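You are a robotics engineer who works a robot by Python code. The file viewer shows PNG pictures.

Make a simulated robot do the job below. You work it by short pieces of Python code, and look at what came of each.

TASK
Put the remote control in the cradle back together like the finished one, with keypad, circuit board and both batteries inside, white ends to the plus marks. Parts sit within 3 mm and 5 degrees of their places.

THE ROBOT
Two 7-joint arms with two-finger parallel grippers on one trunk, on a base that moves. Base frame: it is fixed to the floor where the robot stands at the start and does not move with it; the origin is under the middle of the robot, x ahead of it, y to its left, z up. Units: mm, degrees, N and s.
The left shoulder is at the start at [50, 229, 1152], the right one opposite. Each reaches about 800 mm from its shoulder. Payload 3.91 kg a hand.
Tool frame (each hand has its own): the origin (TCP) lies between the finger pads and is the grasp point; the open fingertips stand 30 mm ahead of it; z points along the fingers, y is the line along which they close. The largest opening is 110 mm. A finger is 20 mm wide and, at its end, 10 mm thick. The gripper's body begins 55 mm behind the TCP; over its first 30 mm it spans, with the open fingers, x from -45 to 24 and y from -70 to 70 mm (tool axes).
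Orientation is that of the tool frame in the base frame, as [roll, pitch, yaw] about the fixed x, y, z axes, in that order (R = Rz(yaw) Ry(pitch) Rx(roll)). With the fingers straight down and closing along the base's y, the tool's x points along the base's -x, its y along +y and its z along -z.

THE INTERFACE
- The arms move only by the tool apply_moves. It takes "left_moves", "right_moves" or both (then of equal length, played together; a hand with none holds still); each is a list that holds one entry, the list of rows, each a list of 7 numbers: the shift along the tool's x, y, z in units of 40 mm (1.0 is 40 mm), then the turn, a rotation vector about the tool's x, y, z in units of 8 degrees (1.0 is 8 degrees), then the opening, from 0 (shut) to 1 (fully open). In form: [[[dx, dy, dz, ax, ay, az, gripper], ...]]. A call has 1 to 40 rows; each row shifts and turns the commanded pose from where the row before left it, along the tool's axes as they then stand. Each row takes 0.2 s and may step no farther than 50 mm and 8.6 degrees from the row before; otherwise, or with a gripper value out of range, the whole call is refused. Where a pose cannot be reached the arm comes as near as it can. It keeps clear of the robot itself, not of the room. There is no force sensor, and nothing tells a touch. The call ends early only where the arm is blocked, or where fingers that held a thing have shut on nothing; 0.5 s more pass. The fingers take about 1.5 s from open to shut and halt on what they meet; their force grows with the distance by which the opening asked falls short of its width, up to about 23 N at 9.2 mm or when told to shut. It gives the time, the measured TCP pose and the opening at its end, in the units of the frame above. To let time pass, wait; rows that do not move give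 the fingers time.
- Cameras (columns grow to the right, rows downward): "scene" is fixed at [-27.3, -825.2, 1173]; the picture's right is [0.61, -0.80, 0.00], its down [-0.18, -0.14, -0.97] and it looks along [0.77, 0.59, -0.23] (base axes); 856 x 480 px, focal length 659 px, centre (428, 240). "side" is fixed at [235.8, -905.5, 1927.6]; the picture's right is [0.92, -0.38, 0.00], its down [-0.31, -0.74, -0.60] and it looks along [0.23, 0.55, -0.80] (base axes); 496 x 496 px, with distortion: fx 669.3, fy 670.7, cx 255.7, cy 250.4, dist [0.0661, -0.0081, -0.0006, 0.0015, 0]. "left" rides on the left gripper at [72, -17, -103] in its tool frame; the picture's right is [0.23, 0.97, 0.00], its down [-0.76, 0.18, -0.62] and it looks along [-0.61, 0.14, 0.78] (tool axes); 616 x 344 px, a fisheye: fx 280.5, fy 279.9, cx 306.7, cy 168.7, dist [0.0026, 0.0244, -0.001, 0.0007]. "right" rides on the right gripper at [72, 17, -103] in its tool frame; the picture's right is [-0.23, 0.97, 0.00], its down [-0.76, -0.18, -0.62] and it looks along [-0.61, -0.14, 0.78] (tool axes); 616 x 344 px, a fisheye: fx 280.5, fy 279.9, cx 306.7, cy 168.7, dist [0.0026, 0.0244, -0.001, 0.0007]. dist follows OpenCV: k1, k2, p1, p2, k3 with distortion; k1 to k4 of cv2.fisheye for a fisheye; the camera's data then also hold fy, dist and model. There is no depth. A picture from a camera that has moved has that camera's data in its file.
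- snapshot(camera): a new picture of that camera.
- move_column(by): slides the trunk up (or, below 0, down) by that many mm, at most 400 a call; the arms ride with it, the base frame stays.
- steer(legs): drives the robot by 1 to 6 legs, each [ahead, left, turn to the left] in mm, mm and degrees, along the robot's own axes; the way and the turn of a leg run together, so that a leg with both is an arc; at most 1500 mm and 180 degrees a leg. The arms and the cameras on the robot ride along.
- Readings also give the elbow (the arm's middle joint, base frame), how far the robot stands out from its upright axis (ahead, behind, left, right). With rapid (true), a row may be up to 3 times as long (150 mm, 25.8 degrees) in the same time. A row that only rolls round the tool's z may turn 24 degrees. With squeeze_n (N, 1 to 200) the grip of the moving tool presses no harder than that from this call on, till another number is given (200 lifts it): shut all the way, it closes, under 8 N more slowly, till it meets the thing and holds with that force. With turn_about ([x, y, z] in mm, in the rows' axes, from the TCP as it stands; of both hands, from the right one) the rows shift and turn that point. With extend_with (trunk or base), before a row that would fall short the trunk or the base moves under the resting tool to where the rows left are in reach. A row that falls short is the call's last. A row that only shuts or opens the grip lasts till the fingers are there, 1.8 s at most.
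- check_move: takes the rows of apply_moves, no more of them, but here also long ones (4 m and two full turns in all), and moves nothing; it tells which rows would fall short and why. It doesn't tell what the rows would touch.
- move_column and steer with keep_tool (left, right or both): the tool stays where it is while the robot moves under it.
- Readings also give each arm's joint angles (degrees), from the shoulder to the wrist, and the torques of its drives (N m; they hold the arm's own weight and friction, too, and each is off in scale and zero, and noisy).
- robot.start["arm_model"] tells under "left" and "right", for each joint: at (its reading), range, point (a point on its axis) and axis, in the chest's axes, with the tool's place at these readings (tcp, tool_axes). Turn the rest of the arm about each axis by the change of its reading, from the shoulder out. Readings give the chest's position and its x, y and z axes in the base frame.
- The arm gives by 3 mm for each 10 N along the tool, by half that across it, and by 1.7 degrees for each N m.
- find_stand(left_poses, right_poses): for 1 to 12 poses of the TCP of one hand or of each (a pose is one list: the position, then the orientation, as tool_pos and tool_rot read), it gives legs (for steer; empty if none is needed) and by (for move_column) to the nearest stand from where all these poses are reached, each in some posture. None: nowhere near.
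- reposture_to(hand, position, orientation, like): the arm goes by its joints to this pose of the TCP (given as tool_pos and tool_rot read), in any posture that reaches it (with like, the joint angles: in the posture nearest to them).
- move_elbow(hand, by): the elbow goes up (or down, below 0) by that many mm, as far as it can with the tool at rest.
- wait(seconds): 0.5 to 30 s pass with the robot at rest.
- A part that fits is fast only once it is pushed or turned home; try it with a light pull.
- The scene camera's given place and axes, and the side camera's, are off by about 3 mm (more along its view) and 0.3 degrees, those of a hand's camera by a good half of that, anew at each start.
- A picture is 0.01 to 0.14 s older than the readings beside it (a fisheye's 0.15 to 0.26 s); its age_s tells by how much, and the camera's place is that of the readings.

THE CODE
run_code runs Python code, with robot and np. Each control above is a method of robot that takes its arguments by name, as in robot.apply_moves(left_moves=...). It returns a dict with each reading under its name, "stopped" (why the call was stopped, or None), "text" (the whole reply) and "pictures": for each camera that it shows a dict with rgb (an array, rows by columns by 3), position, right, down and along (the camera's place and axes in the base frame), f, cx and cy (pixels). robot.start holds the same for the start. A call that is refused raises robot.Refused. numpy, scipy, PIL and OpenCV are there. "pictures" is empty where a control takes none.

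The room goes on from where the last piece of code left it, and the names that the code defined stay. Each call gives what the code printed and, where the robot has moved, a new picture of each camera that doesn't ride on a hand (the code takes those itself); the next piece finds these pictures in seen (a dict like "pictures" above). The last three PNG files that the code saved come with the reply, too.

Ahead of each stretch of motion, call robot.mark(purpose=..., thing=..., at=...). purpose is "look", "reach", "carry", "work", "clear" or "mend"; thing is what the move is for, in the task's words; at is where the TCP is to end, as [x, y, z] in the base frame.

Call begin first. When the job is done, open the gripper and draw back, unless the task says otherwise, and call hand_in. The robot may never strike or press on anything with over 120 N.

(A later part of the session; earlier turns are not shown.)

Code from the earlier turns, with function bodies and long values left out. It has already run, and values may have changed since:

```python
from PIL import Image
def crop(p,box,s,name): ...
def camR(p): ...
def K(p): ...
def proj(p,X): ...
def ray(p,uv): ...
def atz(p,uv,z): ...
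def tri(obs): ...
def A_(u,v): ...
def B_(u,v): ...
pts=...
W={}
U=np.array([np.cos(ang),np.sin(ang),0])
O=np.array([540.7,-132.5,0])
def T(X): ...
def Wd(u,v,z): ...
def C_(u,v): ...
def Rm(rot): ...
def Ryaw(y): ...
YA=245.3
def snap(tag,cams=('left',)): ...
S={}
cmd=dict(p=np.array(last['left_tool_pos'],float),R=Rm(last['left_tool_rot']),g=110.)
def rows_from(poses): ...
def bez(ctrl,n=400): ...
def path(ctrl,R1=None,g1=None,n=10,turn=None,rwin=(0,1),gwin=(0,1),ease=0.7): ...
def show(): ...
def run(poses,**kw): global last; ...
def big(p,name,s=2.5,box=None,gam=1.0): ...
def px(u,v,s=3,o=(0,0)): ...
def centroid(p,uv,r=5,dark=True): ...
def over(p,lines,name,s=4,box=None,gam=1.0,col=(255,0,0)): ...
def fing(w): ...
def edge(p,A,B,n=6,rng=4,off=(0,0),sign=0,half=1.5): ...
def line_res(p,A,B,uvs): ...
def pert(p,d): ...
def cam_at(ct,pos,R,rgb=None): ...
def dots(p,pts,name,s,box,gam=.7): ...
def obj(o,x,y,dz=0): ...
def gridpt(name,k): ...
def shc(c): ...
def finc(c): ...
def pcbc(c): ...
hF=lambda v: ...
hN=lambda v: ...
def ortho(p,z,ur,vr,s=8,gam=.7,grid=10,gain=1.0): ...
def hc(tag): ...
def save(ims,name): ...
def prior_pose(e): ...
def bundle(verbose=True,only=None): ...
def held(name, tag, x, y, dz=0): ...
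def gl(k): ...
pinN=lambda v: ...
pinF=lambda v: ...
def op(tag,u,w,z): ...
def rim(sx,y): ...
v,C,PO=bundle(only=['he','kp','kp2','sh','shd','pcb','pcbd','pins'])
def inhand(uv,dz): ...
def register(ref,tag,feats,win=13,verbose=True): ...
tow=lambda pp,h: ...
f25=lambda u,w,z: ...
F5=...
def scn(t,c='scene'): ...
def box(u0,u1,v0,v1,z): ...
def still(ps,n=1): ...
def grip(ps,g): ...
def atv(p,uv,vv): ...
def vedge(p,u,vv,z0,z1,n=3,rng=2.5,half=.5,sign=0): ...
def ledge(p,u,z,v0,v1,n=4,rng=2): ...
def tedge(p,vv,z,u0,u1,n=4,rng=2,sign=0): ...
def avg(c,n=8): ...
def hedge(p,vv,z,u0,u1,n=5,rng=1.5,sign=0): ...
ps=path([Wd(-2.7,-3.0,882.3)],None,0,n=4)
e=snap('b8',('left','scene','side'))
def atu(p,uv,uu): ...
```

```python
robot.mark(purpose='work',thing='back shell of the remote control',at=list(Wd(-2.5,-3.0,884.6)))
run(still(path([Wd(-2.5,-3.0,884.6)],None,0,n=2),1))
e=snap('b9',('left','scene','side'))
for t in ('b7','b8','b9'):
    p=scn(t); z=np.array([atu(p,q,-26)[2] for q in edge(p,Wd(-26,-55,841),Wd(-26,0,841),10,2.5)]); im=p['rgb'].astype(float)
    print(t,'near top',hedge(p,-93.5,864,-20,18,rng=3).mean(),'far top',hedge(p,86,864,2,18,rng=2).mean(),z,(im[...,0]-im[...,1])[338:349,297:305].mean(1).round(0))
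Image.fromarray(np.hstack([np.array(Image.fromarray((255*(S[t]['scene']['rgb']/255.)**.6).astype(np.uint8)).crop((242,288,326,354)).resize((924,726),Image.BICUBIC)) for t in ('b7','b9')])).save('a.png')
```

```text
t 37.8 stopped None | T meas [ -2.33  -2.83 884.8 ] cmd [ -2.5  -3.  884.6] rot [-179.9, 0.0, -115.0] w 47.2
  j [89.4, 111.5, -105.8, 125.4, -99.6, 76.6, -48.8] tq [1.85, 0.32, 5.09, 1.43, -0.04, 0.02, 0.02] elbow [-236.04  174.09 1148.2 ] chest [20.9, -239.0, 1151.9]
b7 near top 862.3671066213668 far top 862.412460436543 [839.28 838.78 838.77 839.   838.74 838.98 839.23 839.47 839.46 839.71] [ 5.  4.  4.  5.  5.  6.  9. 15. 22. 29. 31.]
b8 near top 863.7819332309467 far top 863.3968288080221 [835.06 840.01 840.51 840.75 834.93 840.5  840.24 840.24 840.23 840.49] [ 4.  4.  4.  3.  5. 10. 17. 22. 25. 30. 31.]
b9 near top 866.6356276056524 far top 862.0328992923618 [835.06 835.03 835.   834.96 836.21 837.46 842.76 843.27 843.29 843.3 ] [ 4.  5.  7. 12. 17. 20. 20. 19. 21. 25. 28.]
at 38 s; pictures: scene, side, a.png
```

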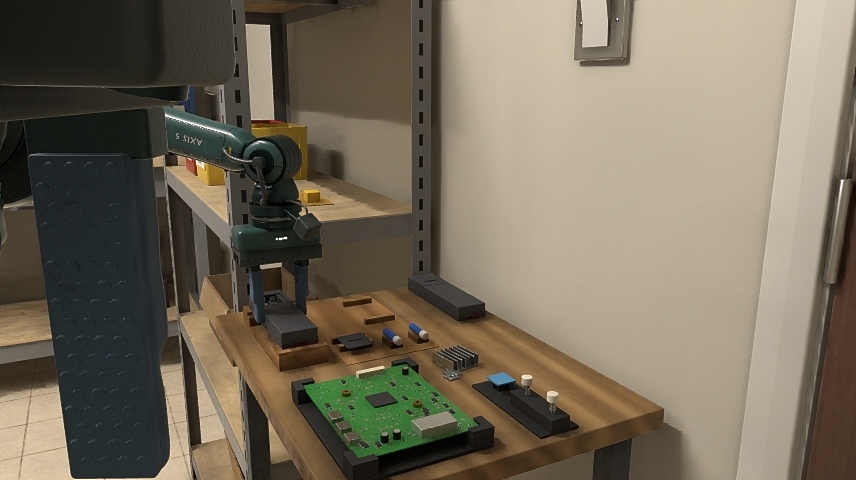

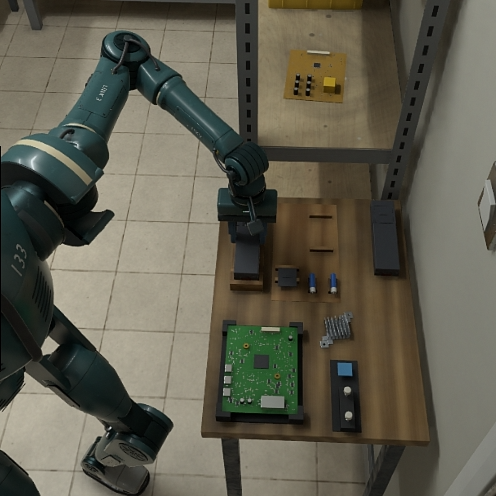

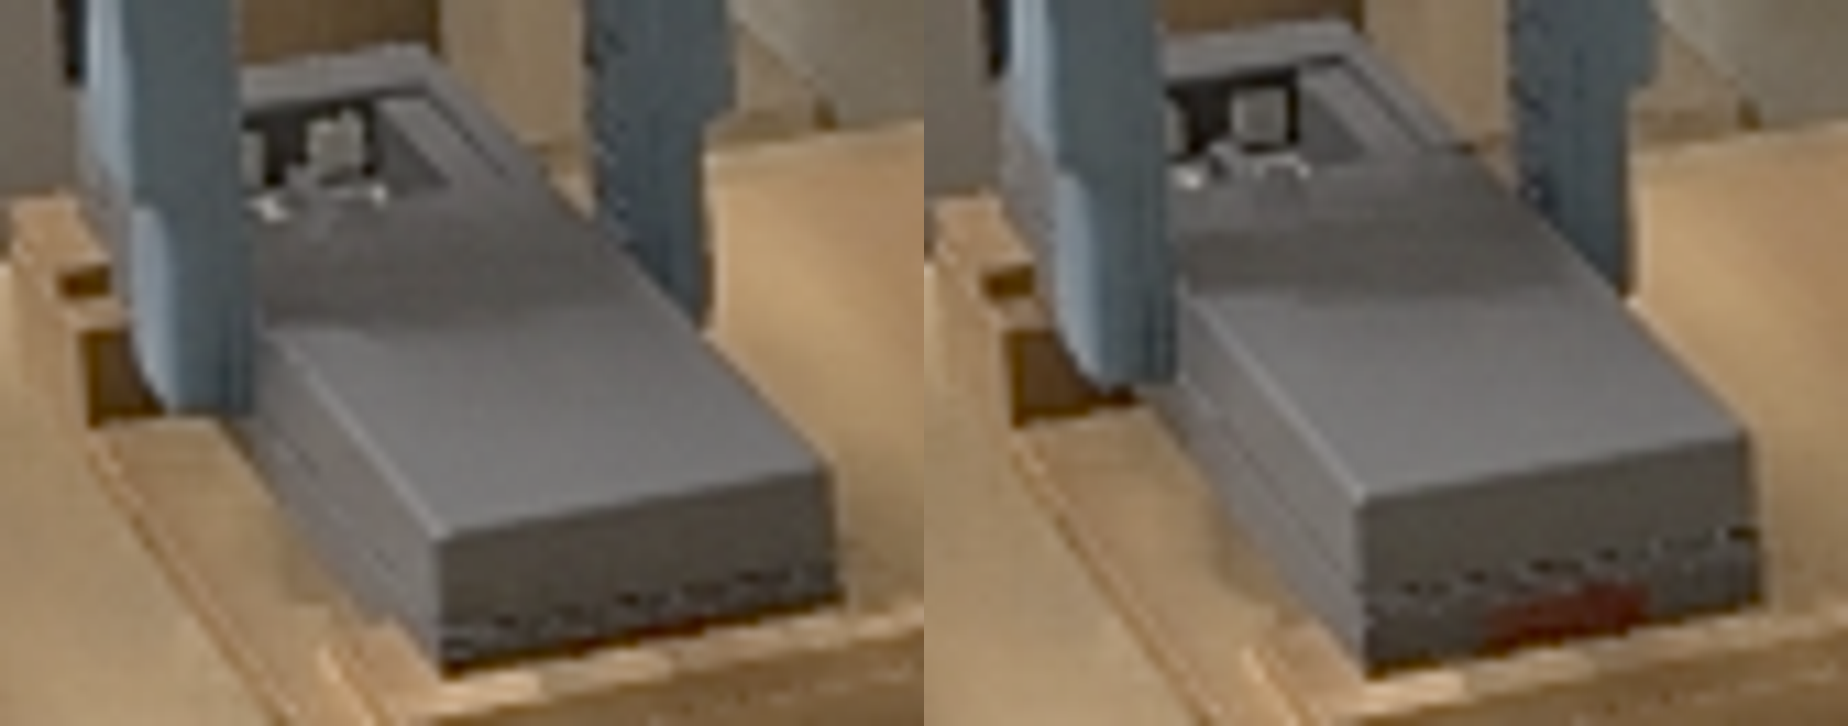

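```python
robot.mark(purpose='carry',thing='remote control',at=list(Wd(-2.5,-3.1,879.3)))
run(grip(still(path([Wd(-2.5,-3.1,879.3)],None,0,n=3)),58))
e=snap('b10',('left','scene','side'))
robot.mark(purpose='reach',thing='first battery',at=list(Wd(129,-83,859)))
ps=path([Wd(-2.5,-3.1,930),Wd(129,-83,935),Wd(129,-83,875)],Ryaw(YA),30,n=10,gwin=(.35,.9))
run(still(ps,2))
e=snap('c1',('left','scene','side')); big(e['left'],'a.png',3,(0,0,616,260),.7); big(e['scene'],'b.png',14,(365,300,445,360),.6)
save([ortho(hc('c1'),831,(50,190),(-120,-40),12,.6)],'c.png')
p=scn('c1'); print('near top',hedge(p,-93.5,862,-20,18,rng=2).mean(),'far top',hedge(p,86,862,2,18).mean())
```

```text
t 39.1 stopped None | T meas [ -3.25  -3.47 878.5 ] cmd [ -2.5  -3.1 879.3] rot [180.0, -0.2, -115.0] w 58.3
  j [89.0, 111.2, -106.6, 124.8, -99.7, 75.3, -48.9] tq [1.57, 0.35, 5.01, 0.92, 0.09, -0.07, -0.04] elbow [-233.23  175.39 1145.7 ] chest [20.8, -239.0, 1151.9]
t 41.6 stopped None | T meas [131.01 -83.82 874.1 ] cmd [129. -83. 875.] rot [179.9, 0.0, -114.8] w 29.8
  j [87.9, 81.4, -103.6, 99.9, -92.9, 74.7, -44.7] tq [7.58, 0.65, 5.92, 0.51, -0.01, -0.13, -0.03] elbow [ -87.4   109.38 1146.4 ] chest [20.8, -239.0, 1152.1]
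near top 862.4904555881834 far top 862.6669627502955
at 42 s; pictures: scene, side, a.png, b.png, c.png
```

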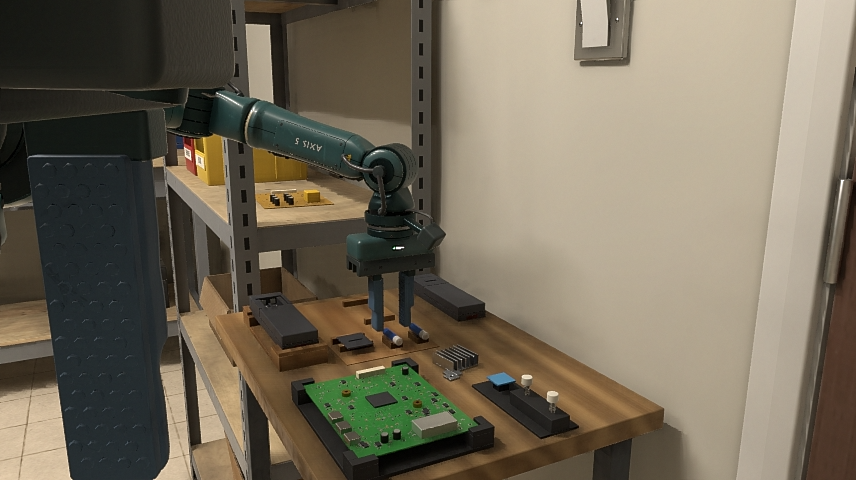

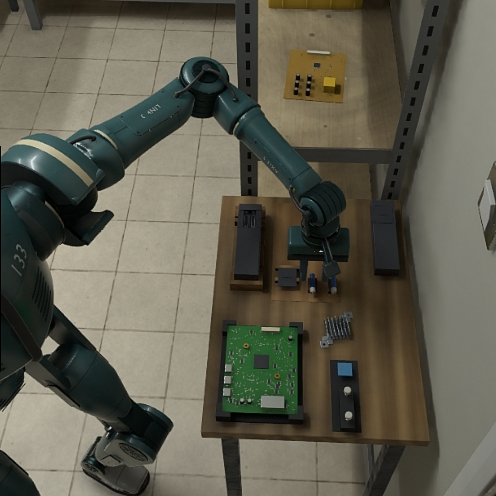

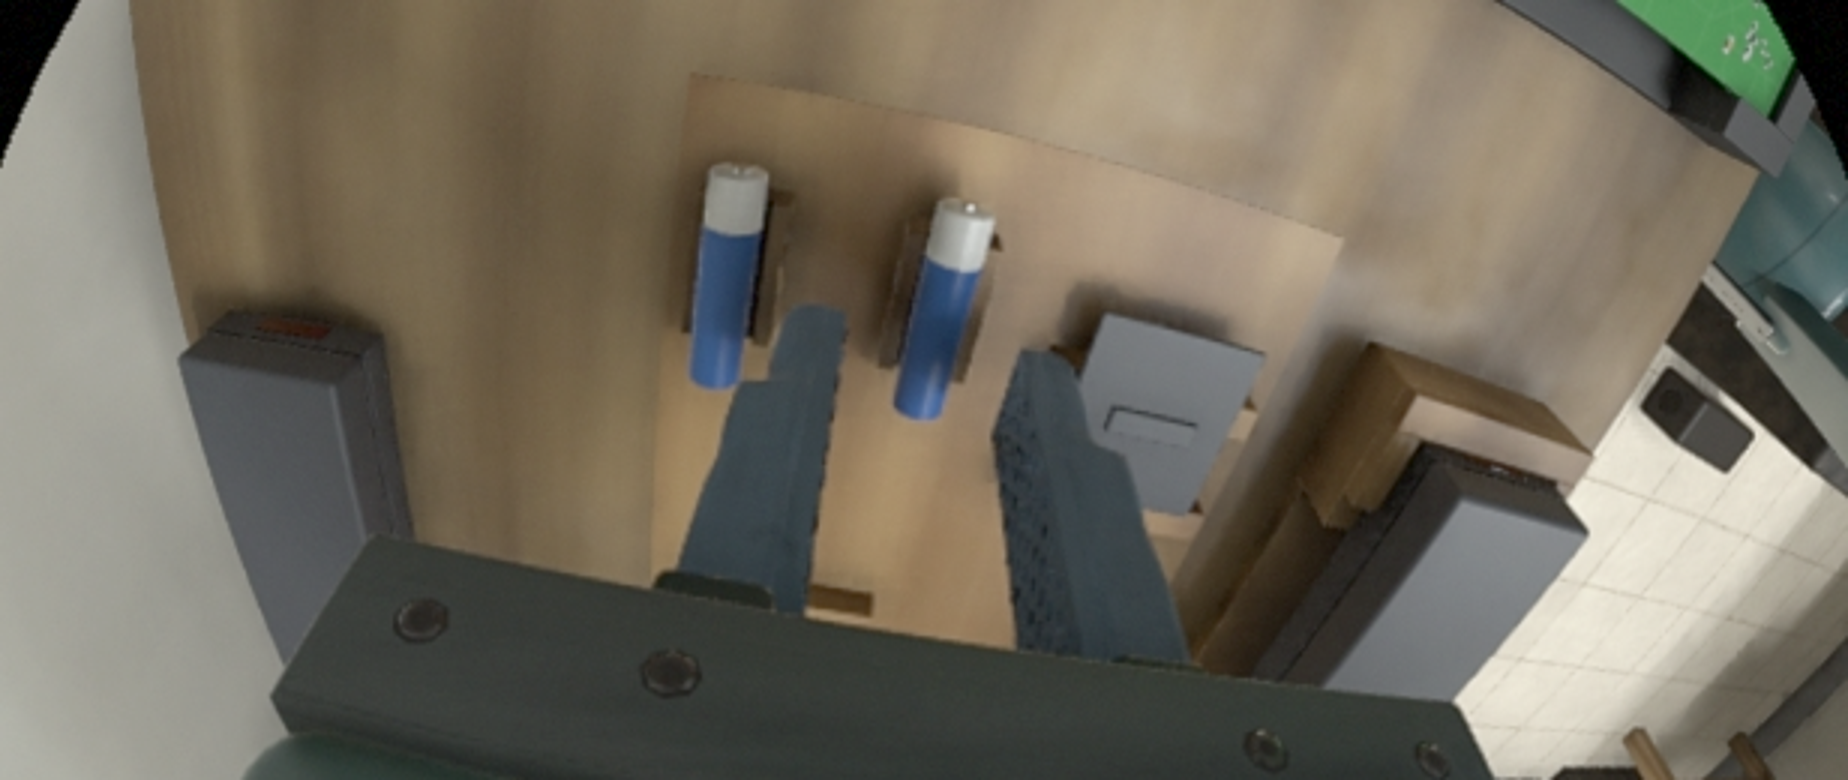

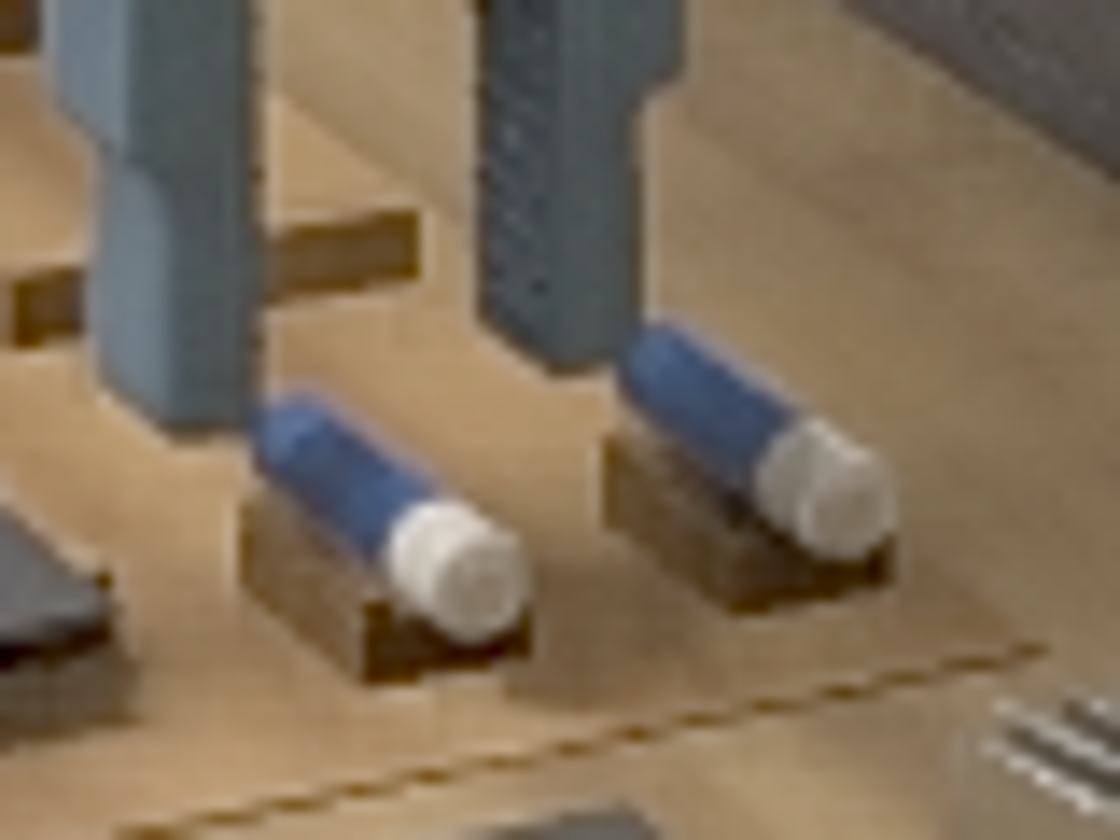

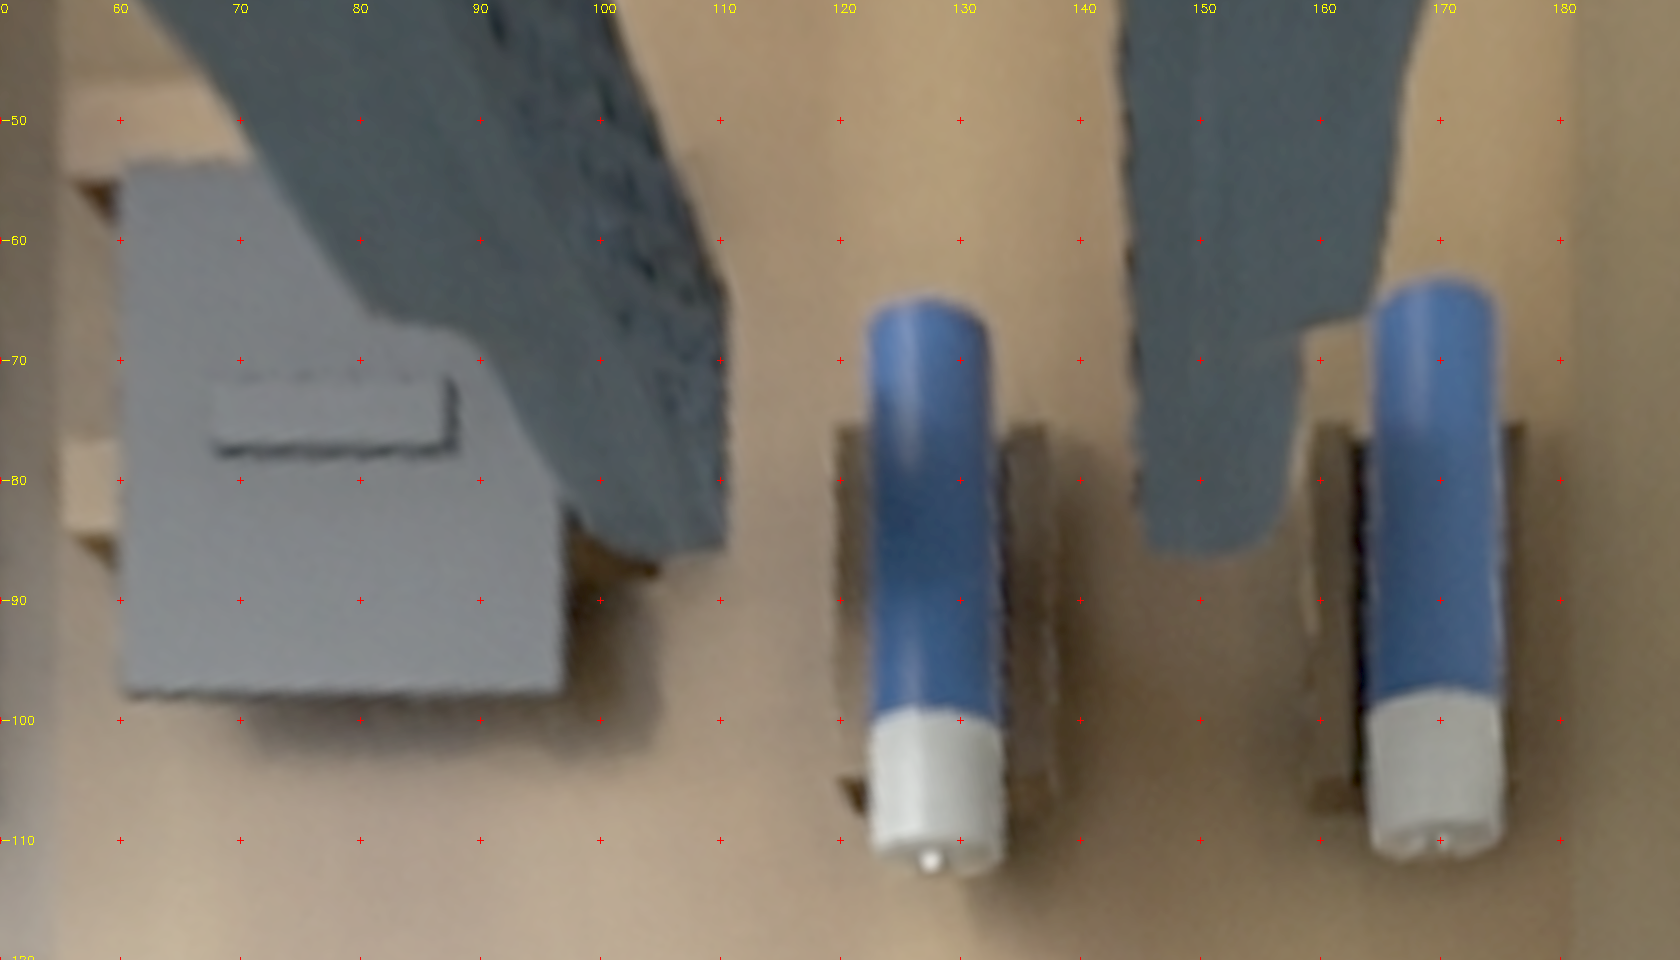

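```python
h=hc('c1'); print(T(prior_pose(S['c1'])[0]),T(prior_pose(S['c1'])[2]))
s14=lambda u,w:px(u,w,14,(365,300)); o12=lambda x,y:op('c1',50+x/12,-40-y/12,831)
for n,a_,b_ in (('b1 end',s14(484,588),o12(937,856)),('b2 end',s14(847,506),o12(1436,838)),('rest1 nl top',s14(362,603),o12(837,779)),('rest1 fl top',s14(238,505),o12(836,427)),('rest2 fl top',s14(603,437),o12(1313,423)),('mat nr',s14(1048,647),px(691,74)),
 ('cov nl',A_(*pts['cov_nl'][0]),o12(121,692)),('cov nr',A_(*pts['cov_nr'][0]),o12(565,690)),('cov fl',A_(*pts['cov_fl'][0]),o12(119,165))):
    X,e_=tri([(C['scene'],a_),(h,b_)]); print(n,T(X),e_)
over(h,[box(-26,21.7,-93.5,86,862.4),[finc(c)(v) for c in('nl','nr','fr','fl','nl')],[W['cov_'+c] for c in('nl','nr','fr','fl','nl')],[W['mat_nl'],W['mat_nr']]],'a.png',3.5,(50,0,550,240),.7)
big(S['c1']['scene'],'b.png',26,(325,325,380,360),.45)
save([ortho(hc('k2'),845.3,(248,308),(45,128),11,.5,gain=1.5),ortho(hc('k3'),845.3,(248,308),(45,128),11,.5,gain=1.5)],'c.png')
```

```text
[129.72 -83.41 874.48] [129.5  -83.63 874.07]
b1 end [ 128.32 -111.88  832.77] [array([0., 0.]), array([0., 0.])]
b2 end [ 168.97 -110.32  833.18] [array([0.3, 0. ]), array([0.6, 0.5])]
rest1 nl top [ 119.25 -104.35  830.06] [array([0.3, 0.1]), array([0.4, 0.5])]
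rest1 fl top [119.21 -74.67 829.66] [array([0.2, 0.1]), array([0.2, 0.3])]
rest2 fl top [159.47 -74.46 829.65] [array([0.1, 0. ]), array([0.1, 0.1])]
mat nr [ 183.12 -124.54  820.9 ] [array([-0.1,  0. ]), array([-0.3, -0.2])]
cov nl [ 59.85 -97.48 831.49] [array([0.3, 0.2]), array([0.4, 0.7])]
cov nr [ 96.62 -97.2  831.48] [array([0.5, 0.2]), array([0.7, 1. ])]
cov fl [ 60.03 -53.87 831.07] [array([-0., -0.]), array([-0. , -0.1])]
at 42 s; pictures: a.png, b.png, c.png
```

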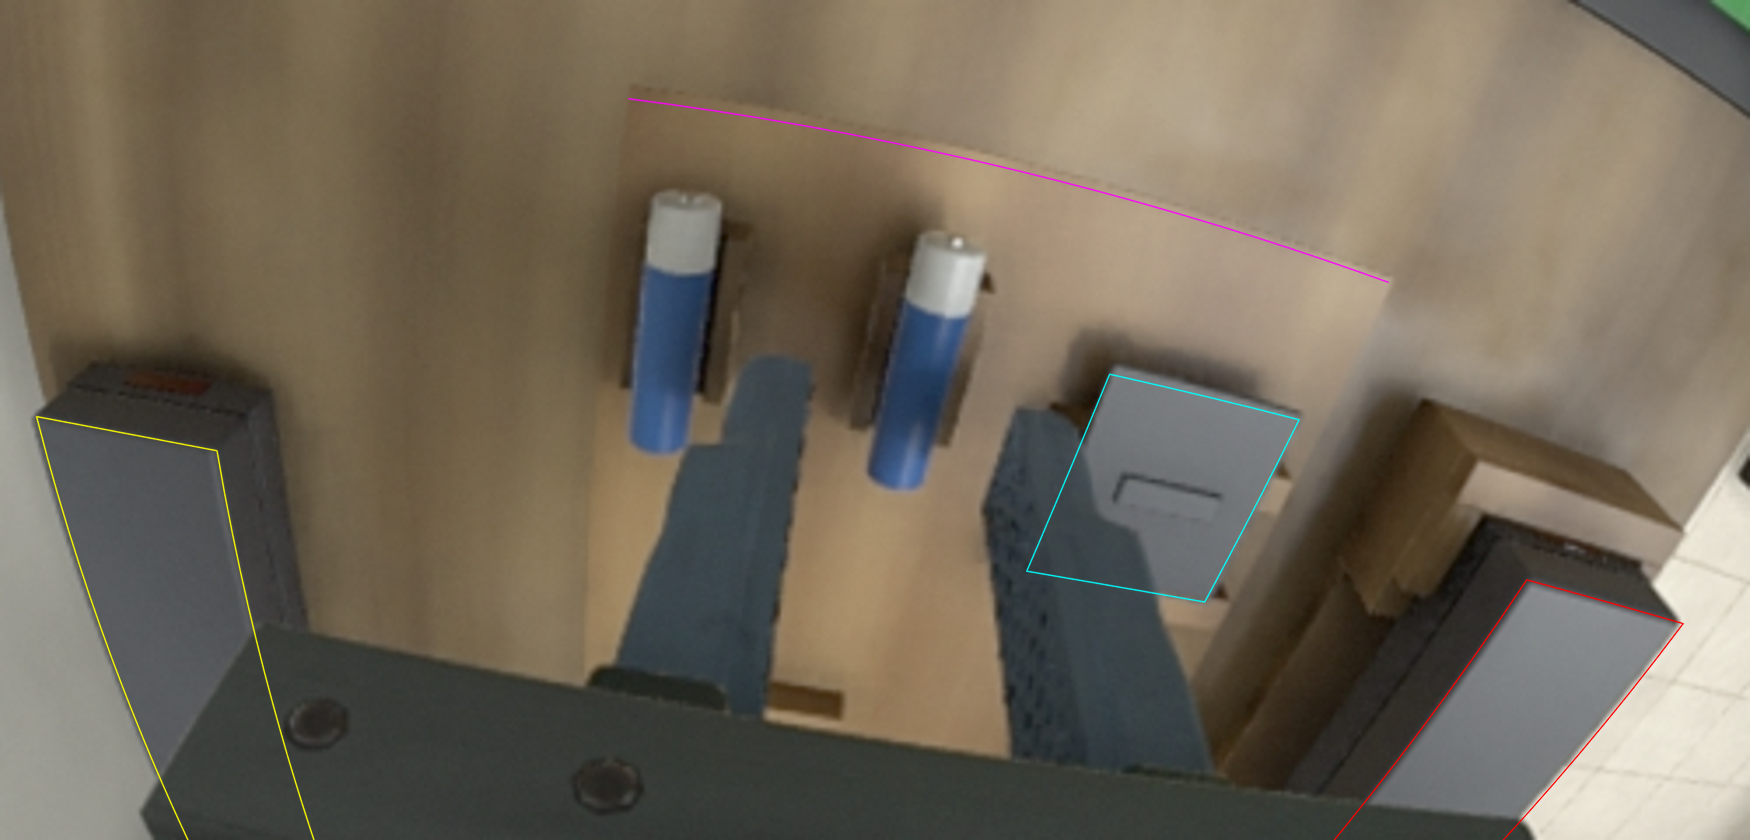

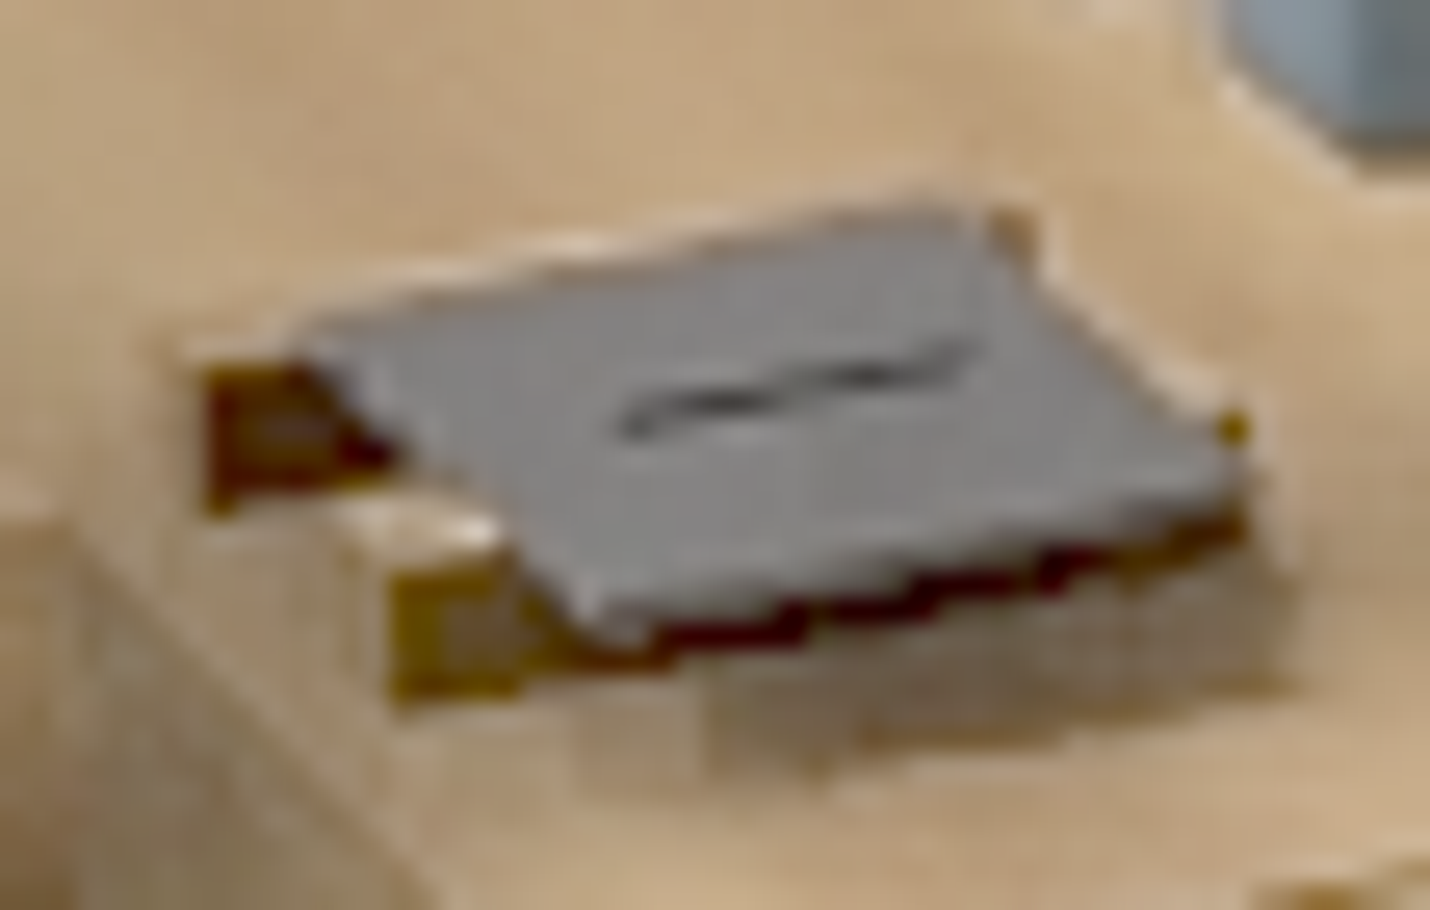

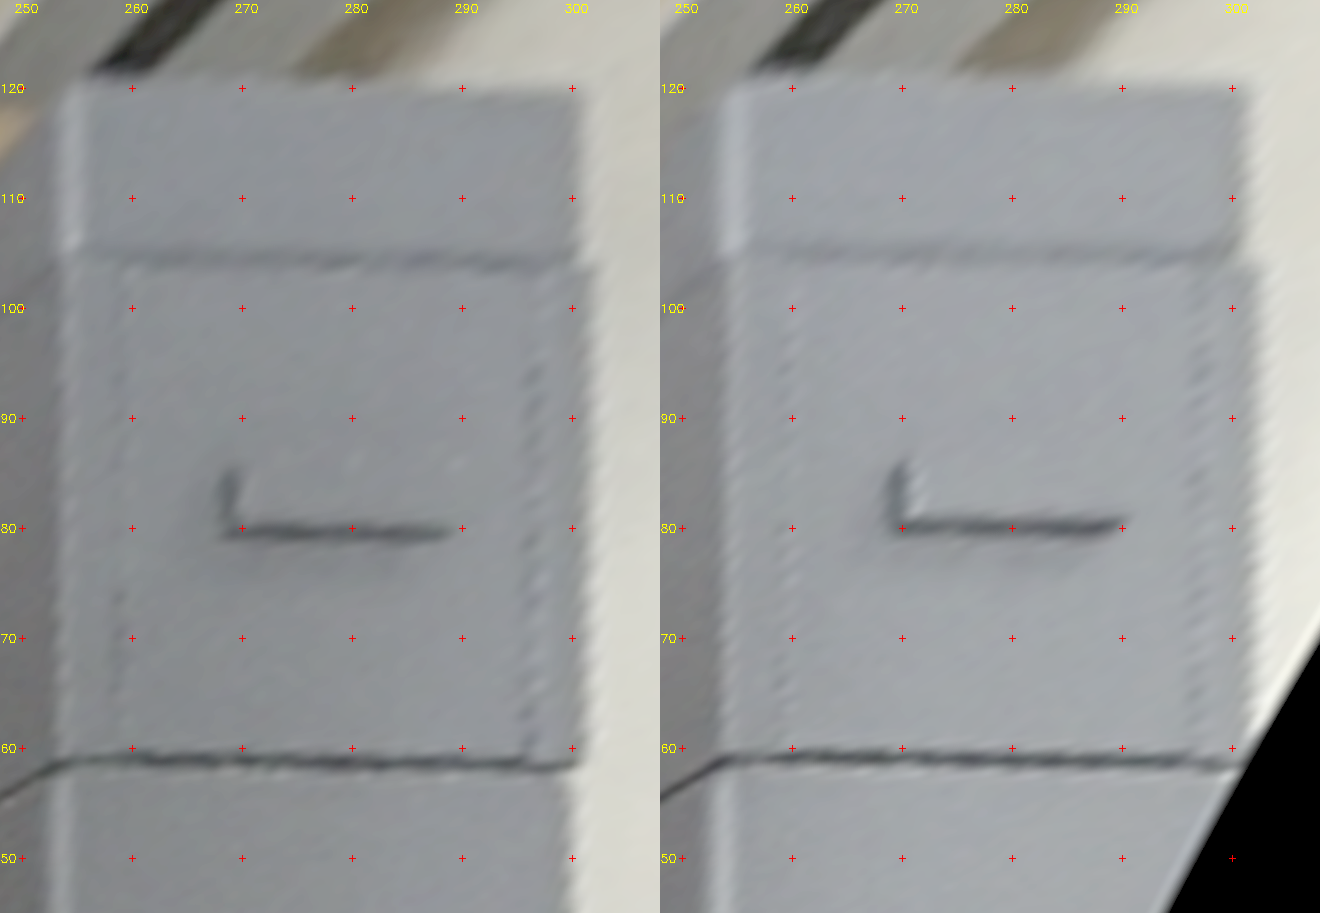

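```python
robot.mark(purpose='reach',thing='first battery',at=list(Wd(127.4,-90,861.1)))
ps=path([Wd(127.4,-90,871),Wd(127.4,-90,861.1)],Ryaw(YA+.4),20,n=4)
run(grip(still(ps),0),squeeze_n=8)
e=snap('c2',('left','scene','side')); big(e['left'],'a.png',8,(230,50,390,190),.7); big(e['scene'],'b.png',14,(365,300,445,360),.6)
register('k5','b10',F5,win=11)
save([ortho(hc('b10'),862.4,(-35,30),(0,60),12,.5,5),ortho(hc('c2'),832.9,(105,150),(-120,-60),12,.6,5)],'c.png')
```

```text
t 43.2 stopped None | T meas [128.16 -90.53 860.8 ] cmd [127.4 -90.  861.1] rot [179.8, 0.0, -114.5] w 18.0
  j [86.1, 80.0, -104.1, 99.8, -93.7, 72.6, -42.8] tq [8.0, 0.66, 5.48, 0.77, 0.01, -0.02, 0.02] elbow [ -82.93  108.03 1144.1 ] chest [20.8, -239.0, 1152.1]
res [[-0.04, -0.02], [-0.1, -0.06], [-0.11, 0.05], [-0.01, 0.13], [0.04, -0.06], [0.25, 0.14], [0.13, -0.11], [1.22, -0.79], [-0.04, -0.11], [-0.06, -0.09], [-0.04, 0.13], [-0.09, 0.18], [-0.04, 0.13], [4.53, -8.51], [-0.87, -1.63], [0.02, 0.0], [-0.01, -0.03], [0.0, 0.13], [0.25, -0.07], [0.03, -0.05], [0.01, -0.01], [0.05, 0.01], [-0.12, 0.05], [0.09, 0.02]]
pose [ -1.5   -3.13 879.49] minus cmd [ 1.   -0.03  0.19] [-0.09  0.13  0.05]
at 43 s; pictures: scene, side, a.png, b.png, c.png
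```

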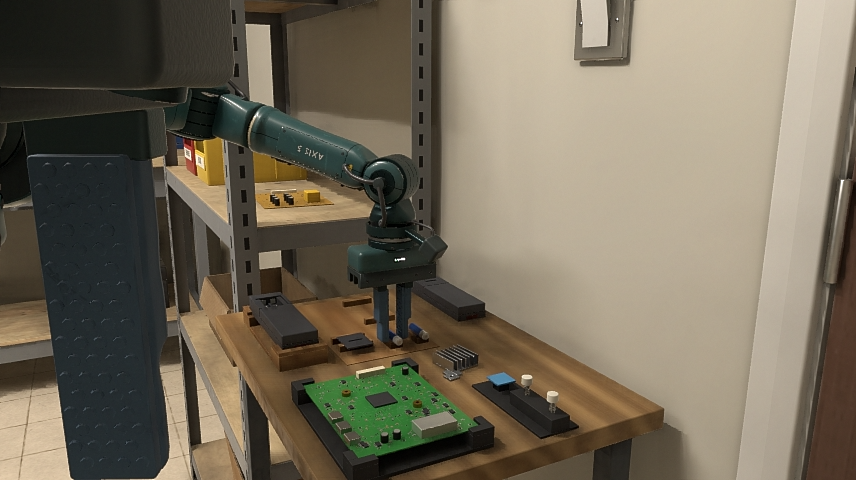

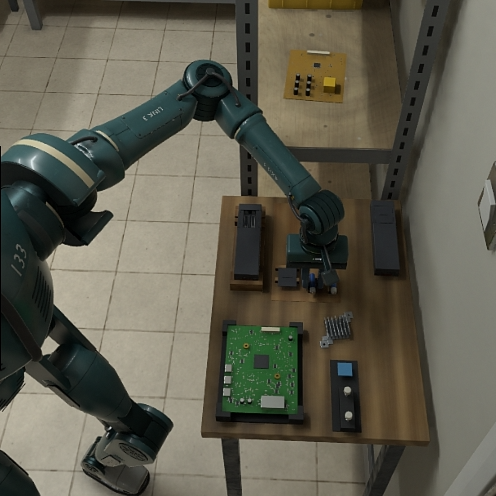

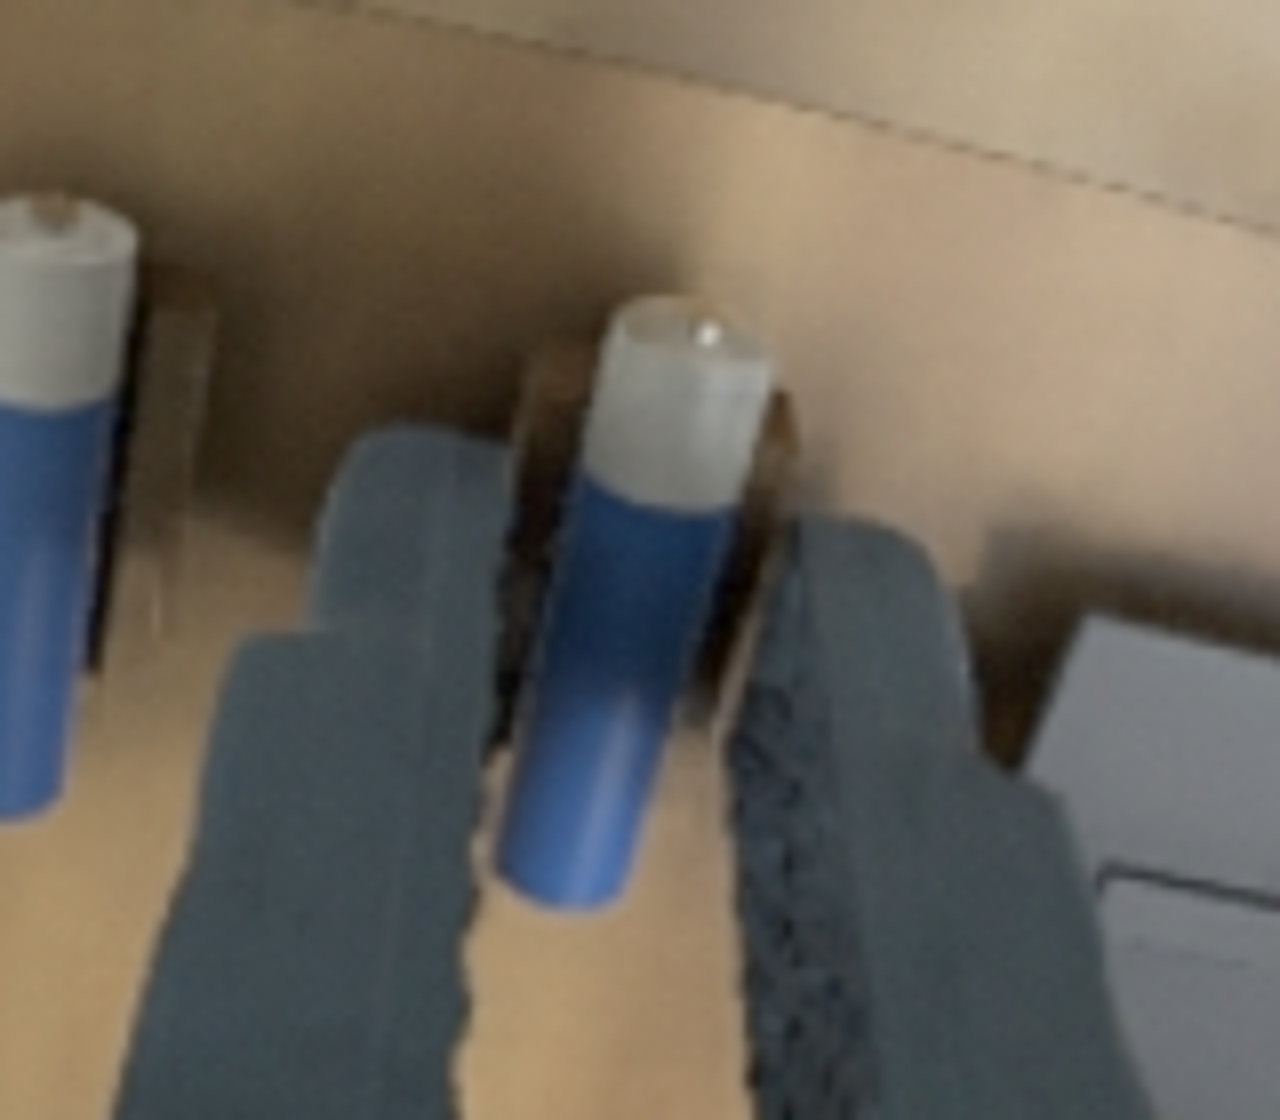

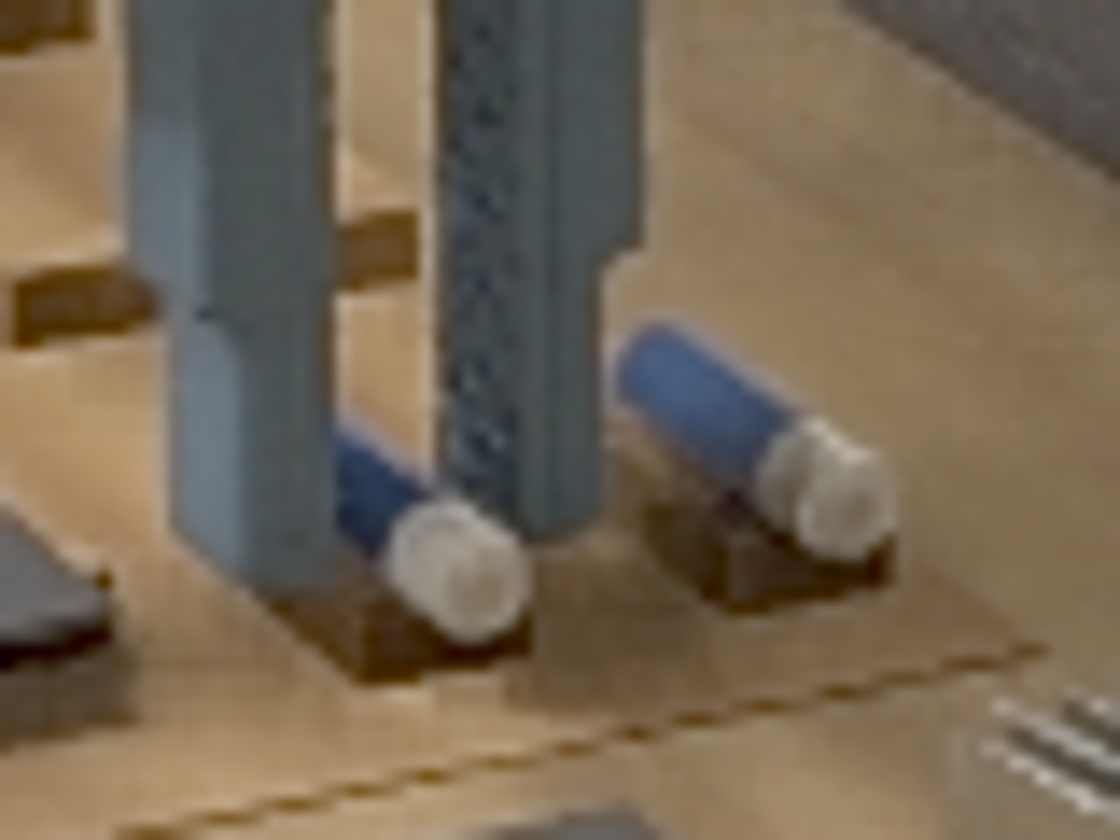

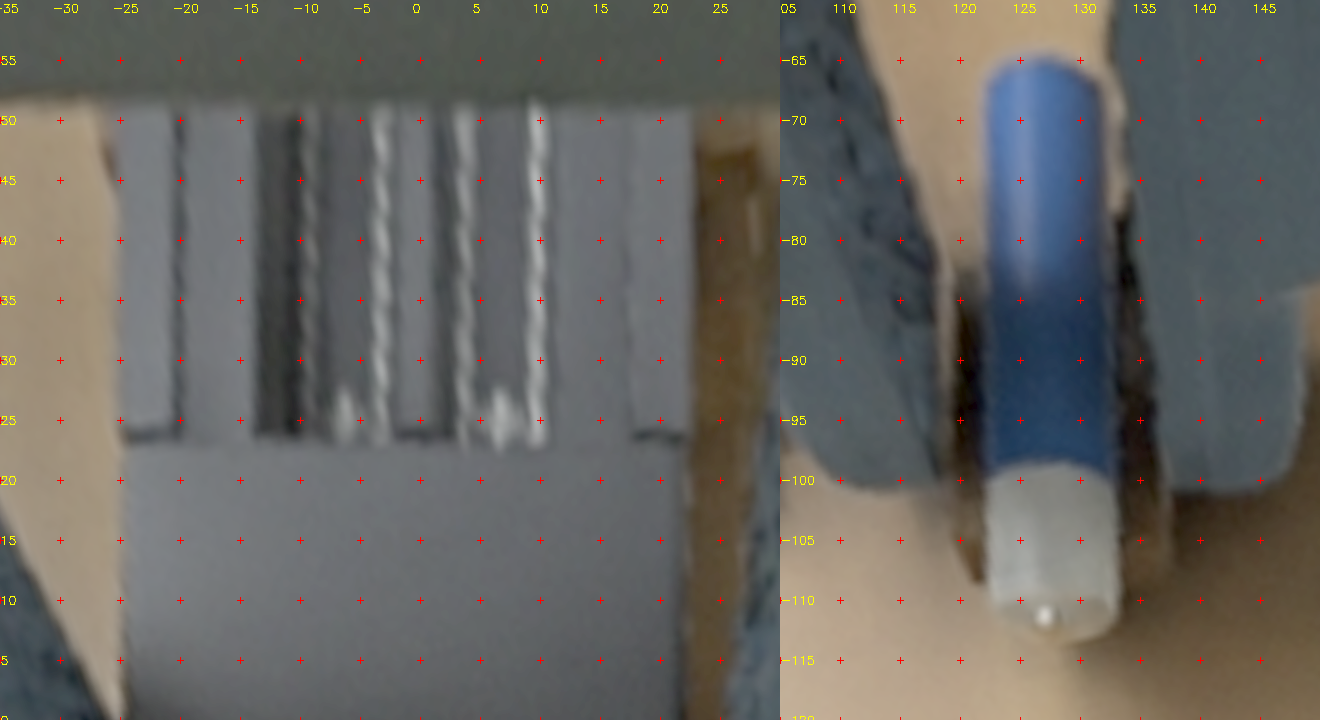

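```python
robot.mark(purpose='mend',thing='first battery',at=list(Wd(127.3,-90,862.1)))
R_=cmd['R']
ps=[(cmd['p'].copy(),R_,22),(Wd(127.3,-90,862.1),R_,22)]
run(grip(still(ps),0),squeeze_n=8)
e=snap('c3',('left','scene','side')); big(e['left'],'a.png',8,(230,50,390,190),.7); big(e['scene'],'b.png',14,(365,300,445,360),.6)
```

```text
t 45.4 stopped None | T meas [127.38 -89.57 861.5 ] cmd [127.3 -90.  862.1] rot [179.8, -0.1, -114.0] w 9.4
  j [86.1, 80.1, -103.9, 99.9, -93.7, 72.8, -42.3] tq [7.74, 0.26, 5.6, 0.51, -0.01, -0.05, 0.0] elbow [ -80.69  106.75 1141.3 ] chest [20.9, -239.0, 1152.1]
at 45 s; pictures: scene, side, a.png, b.png
```

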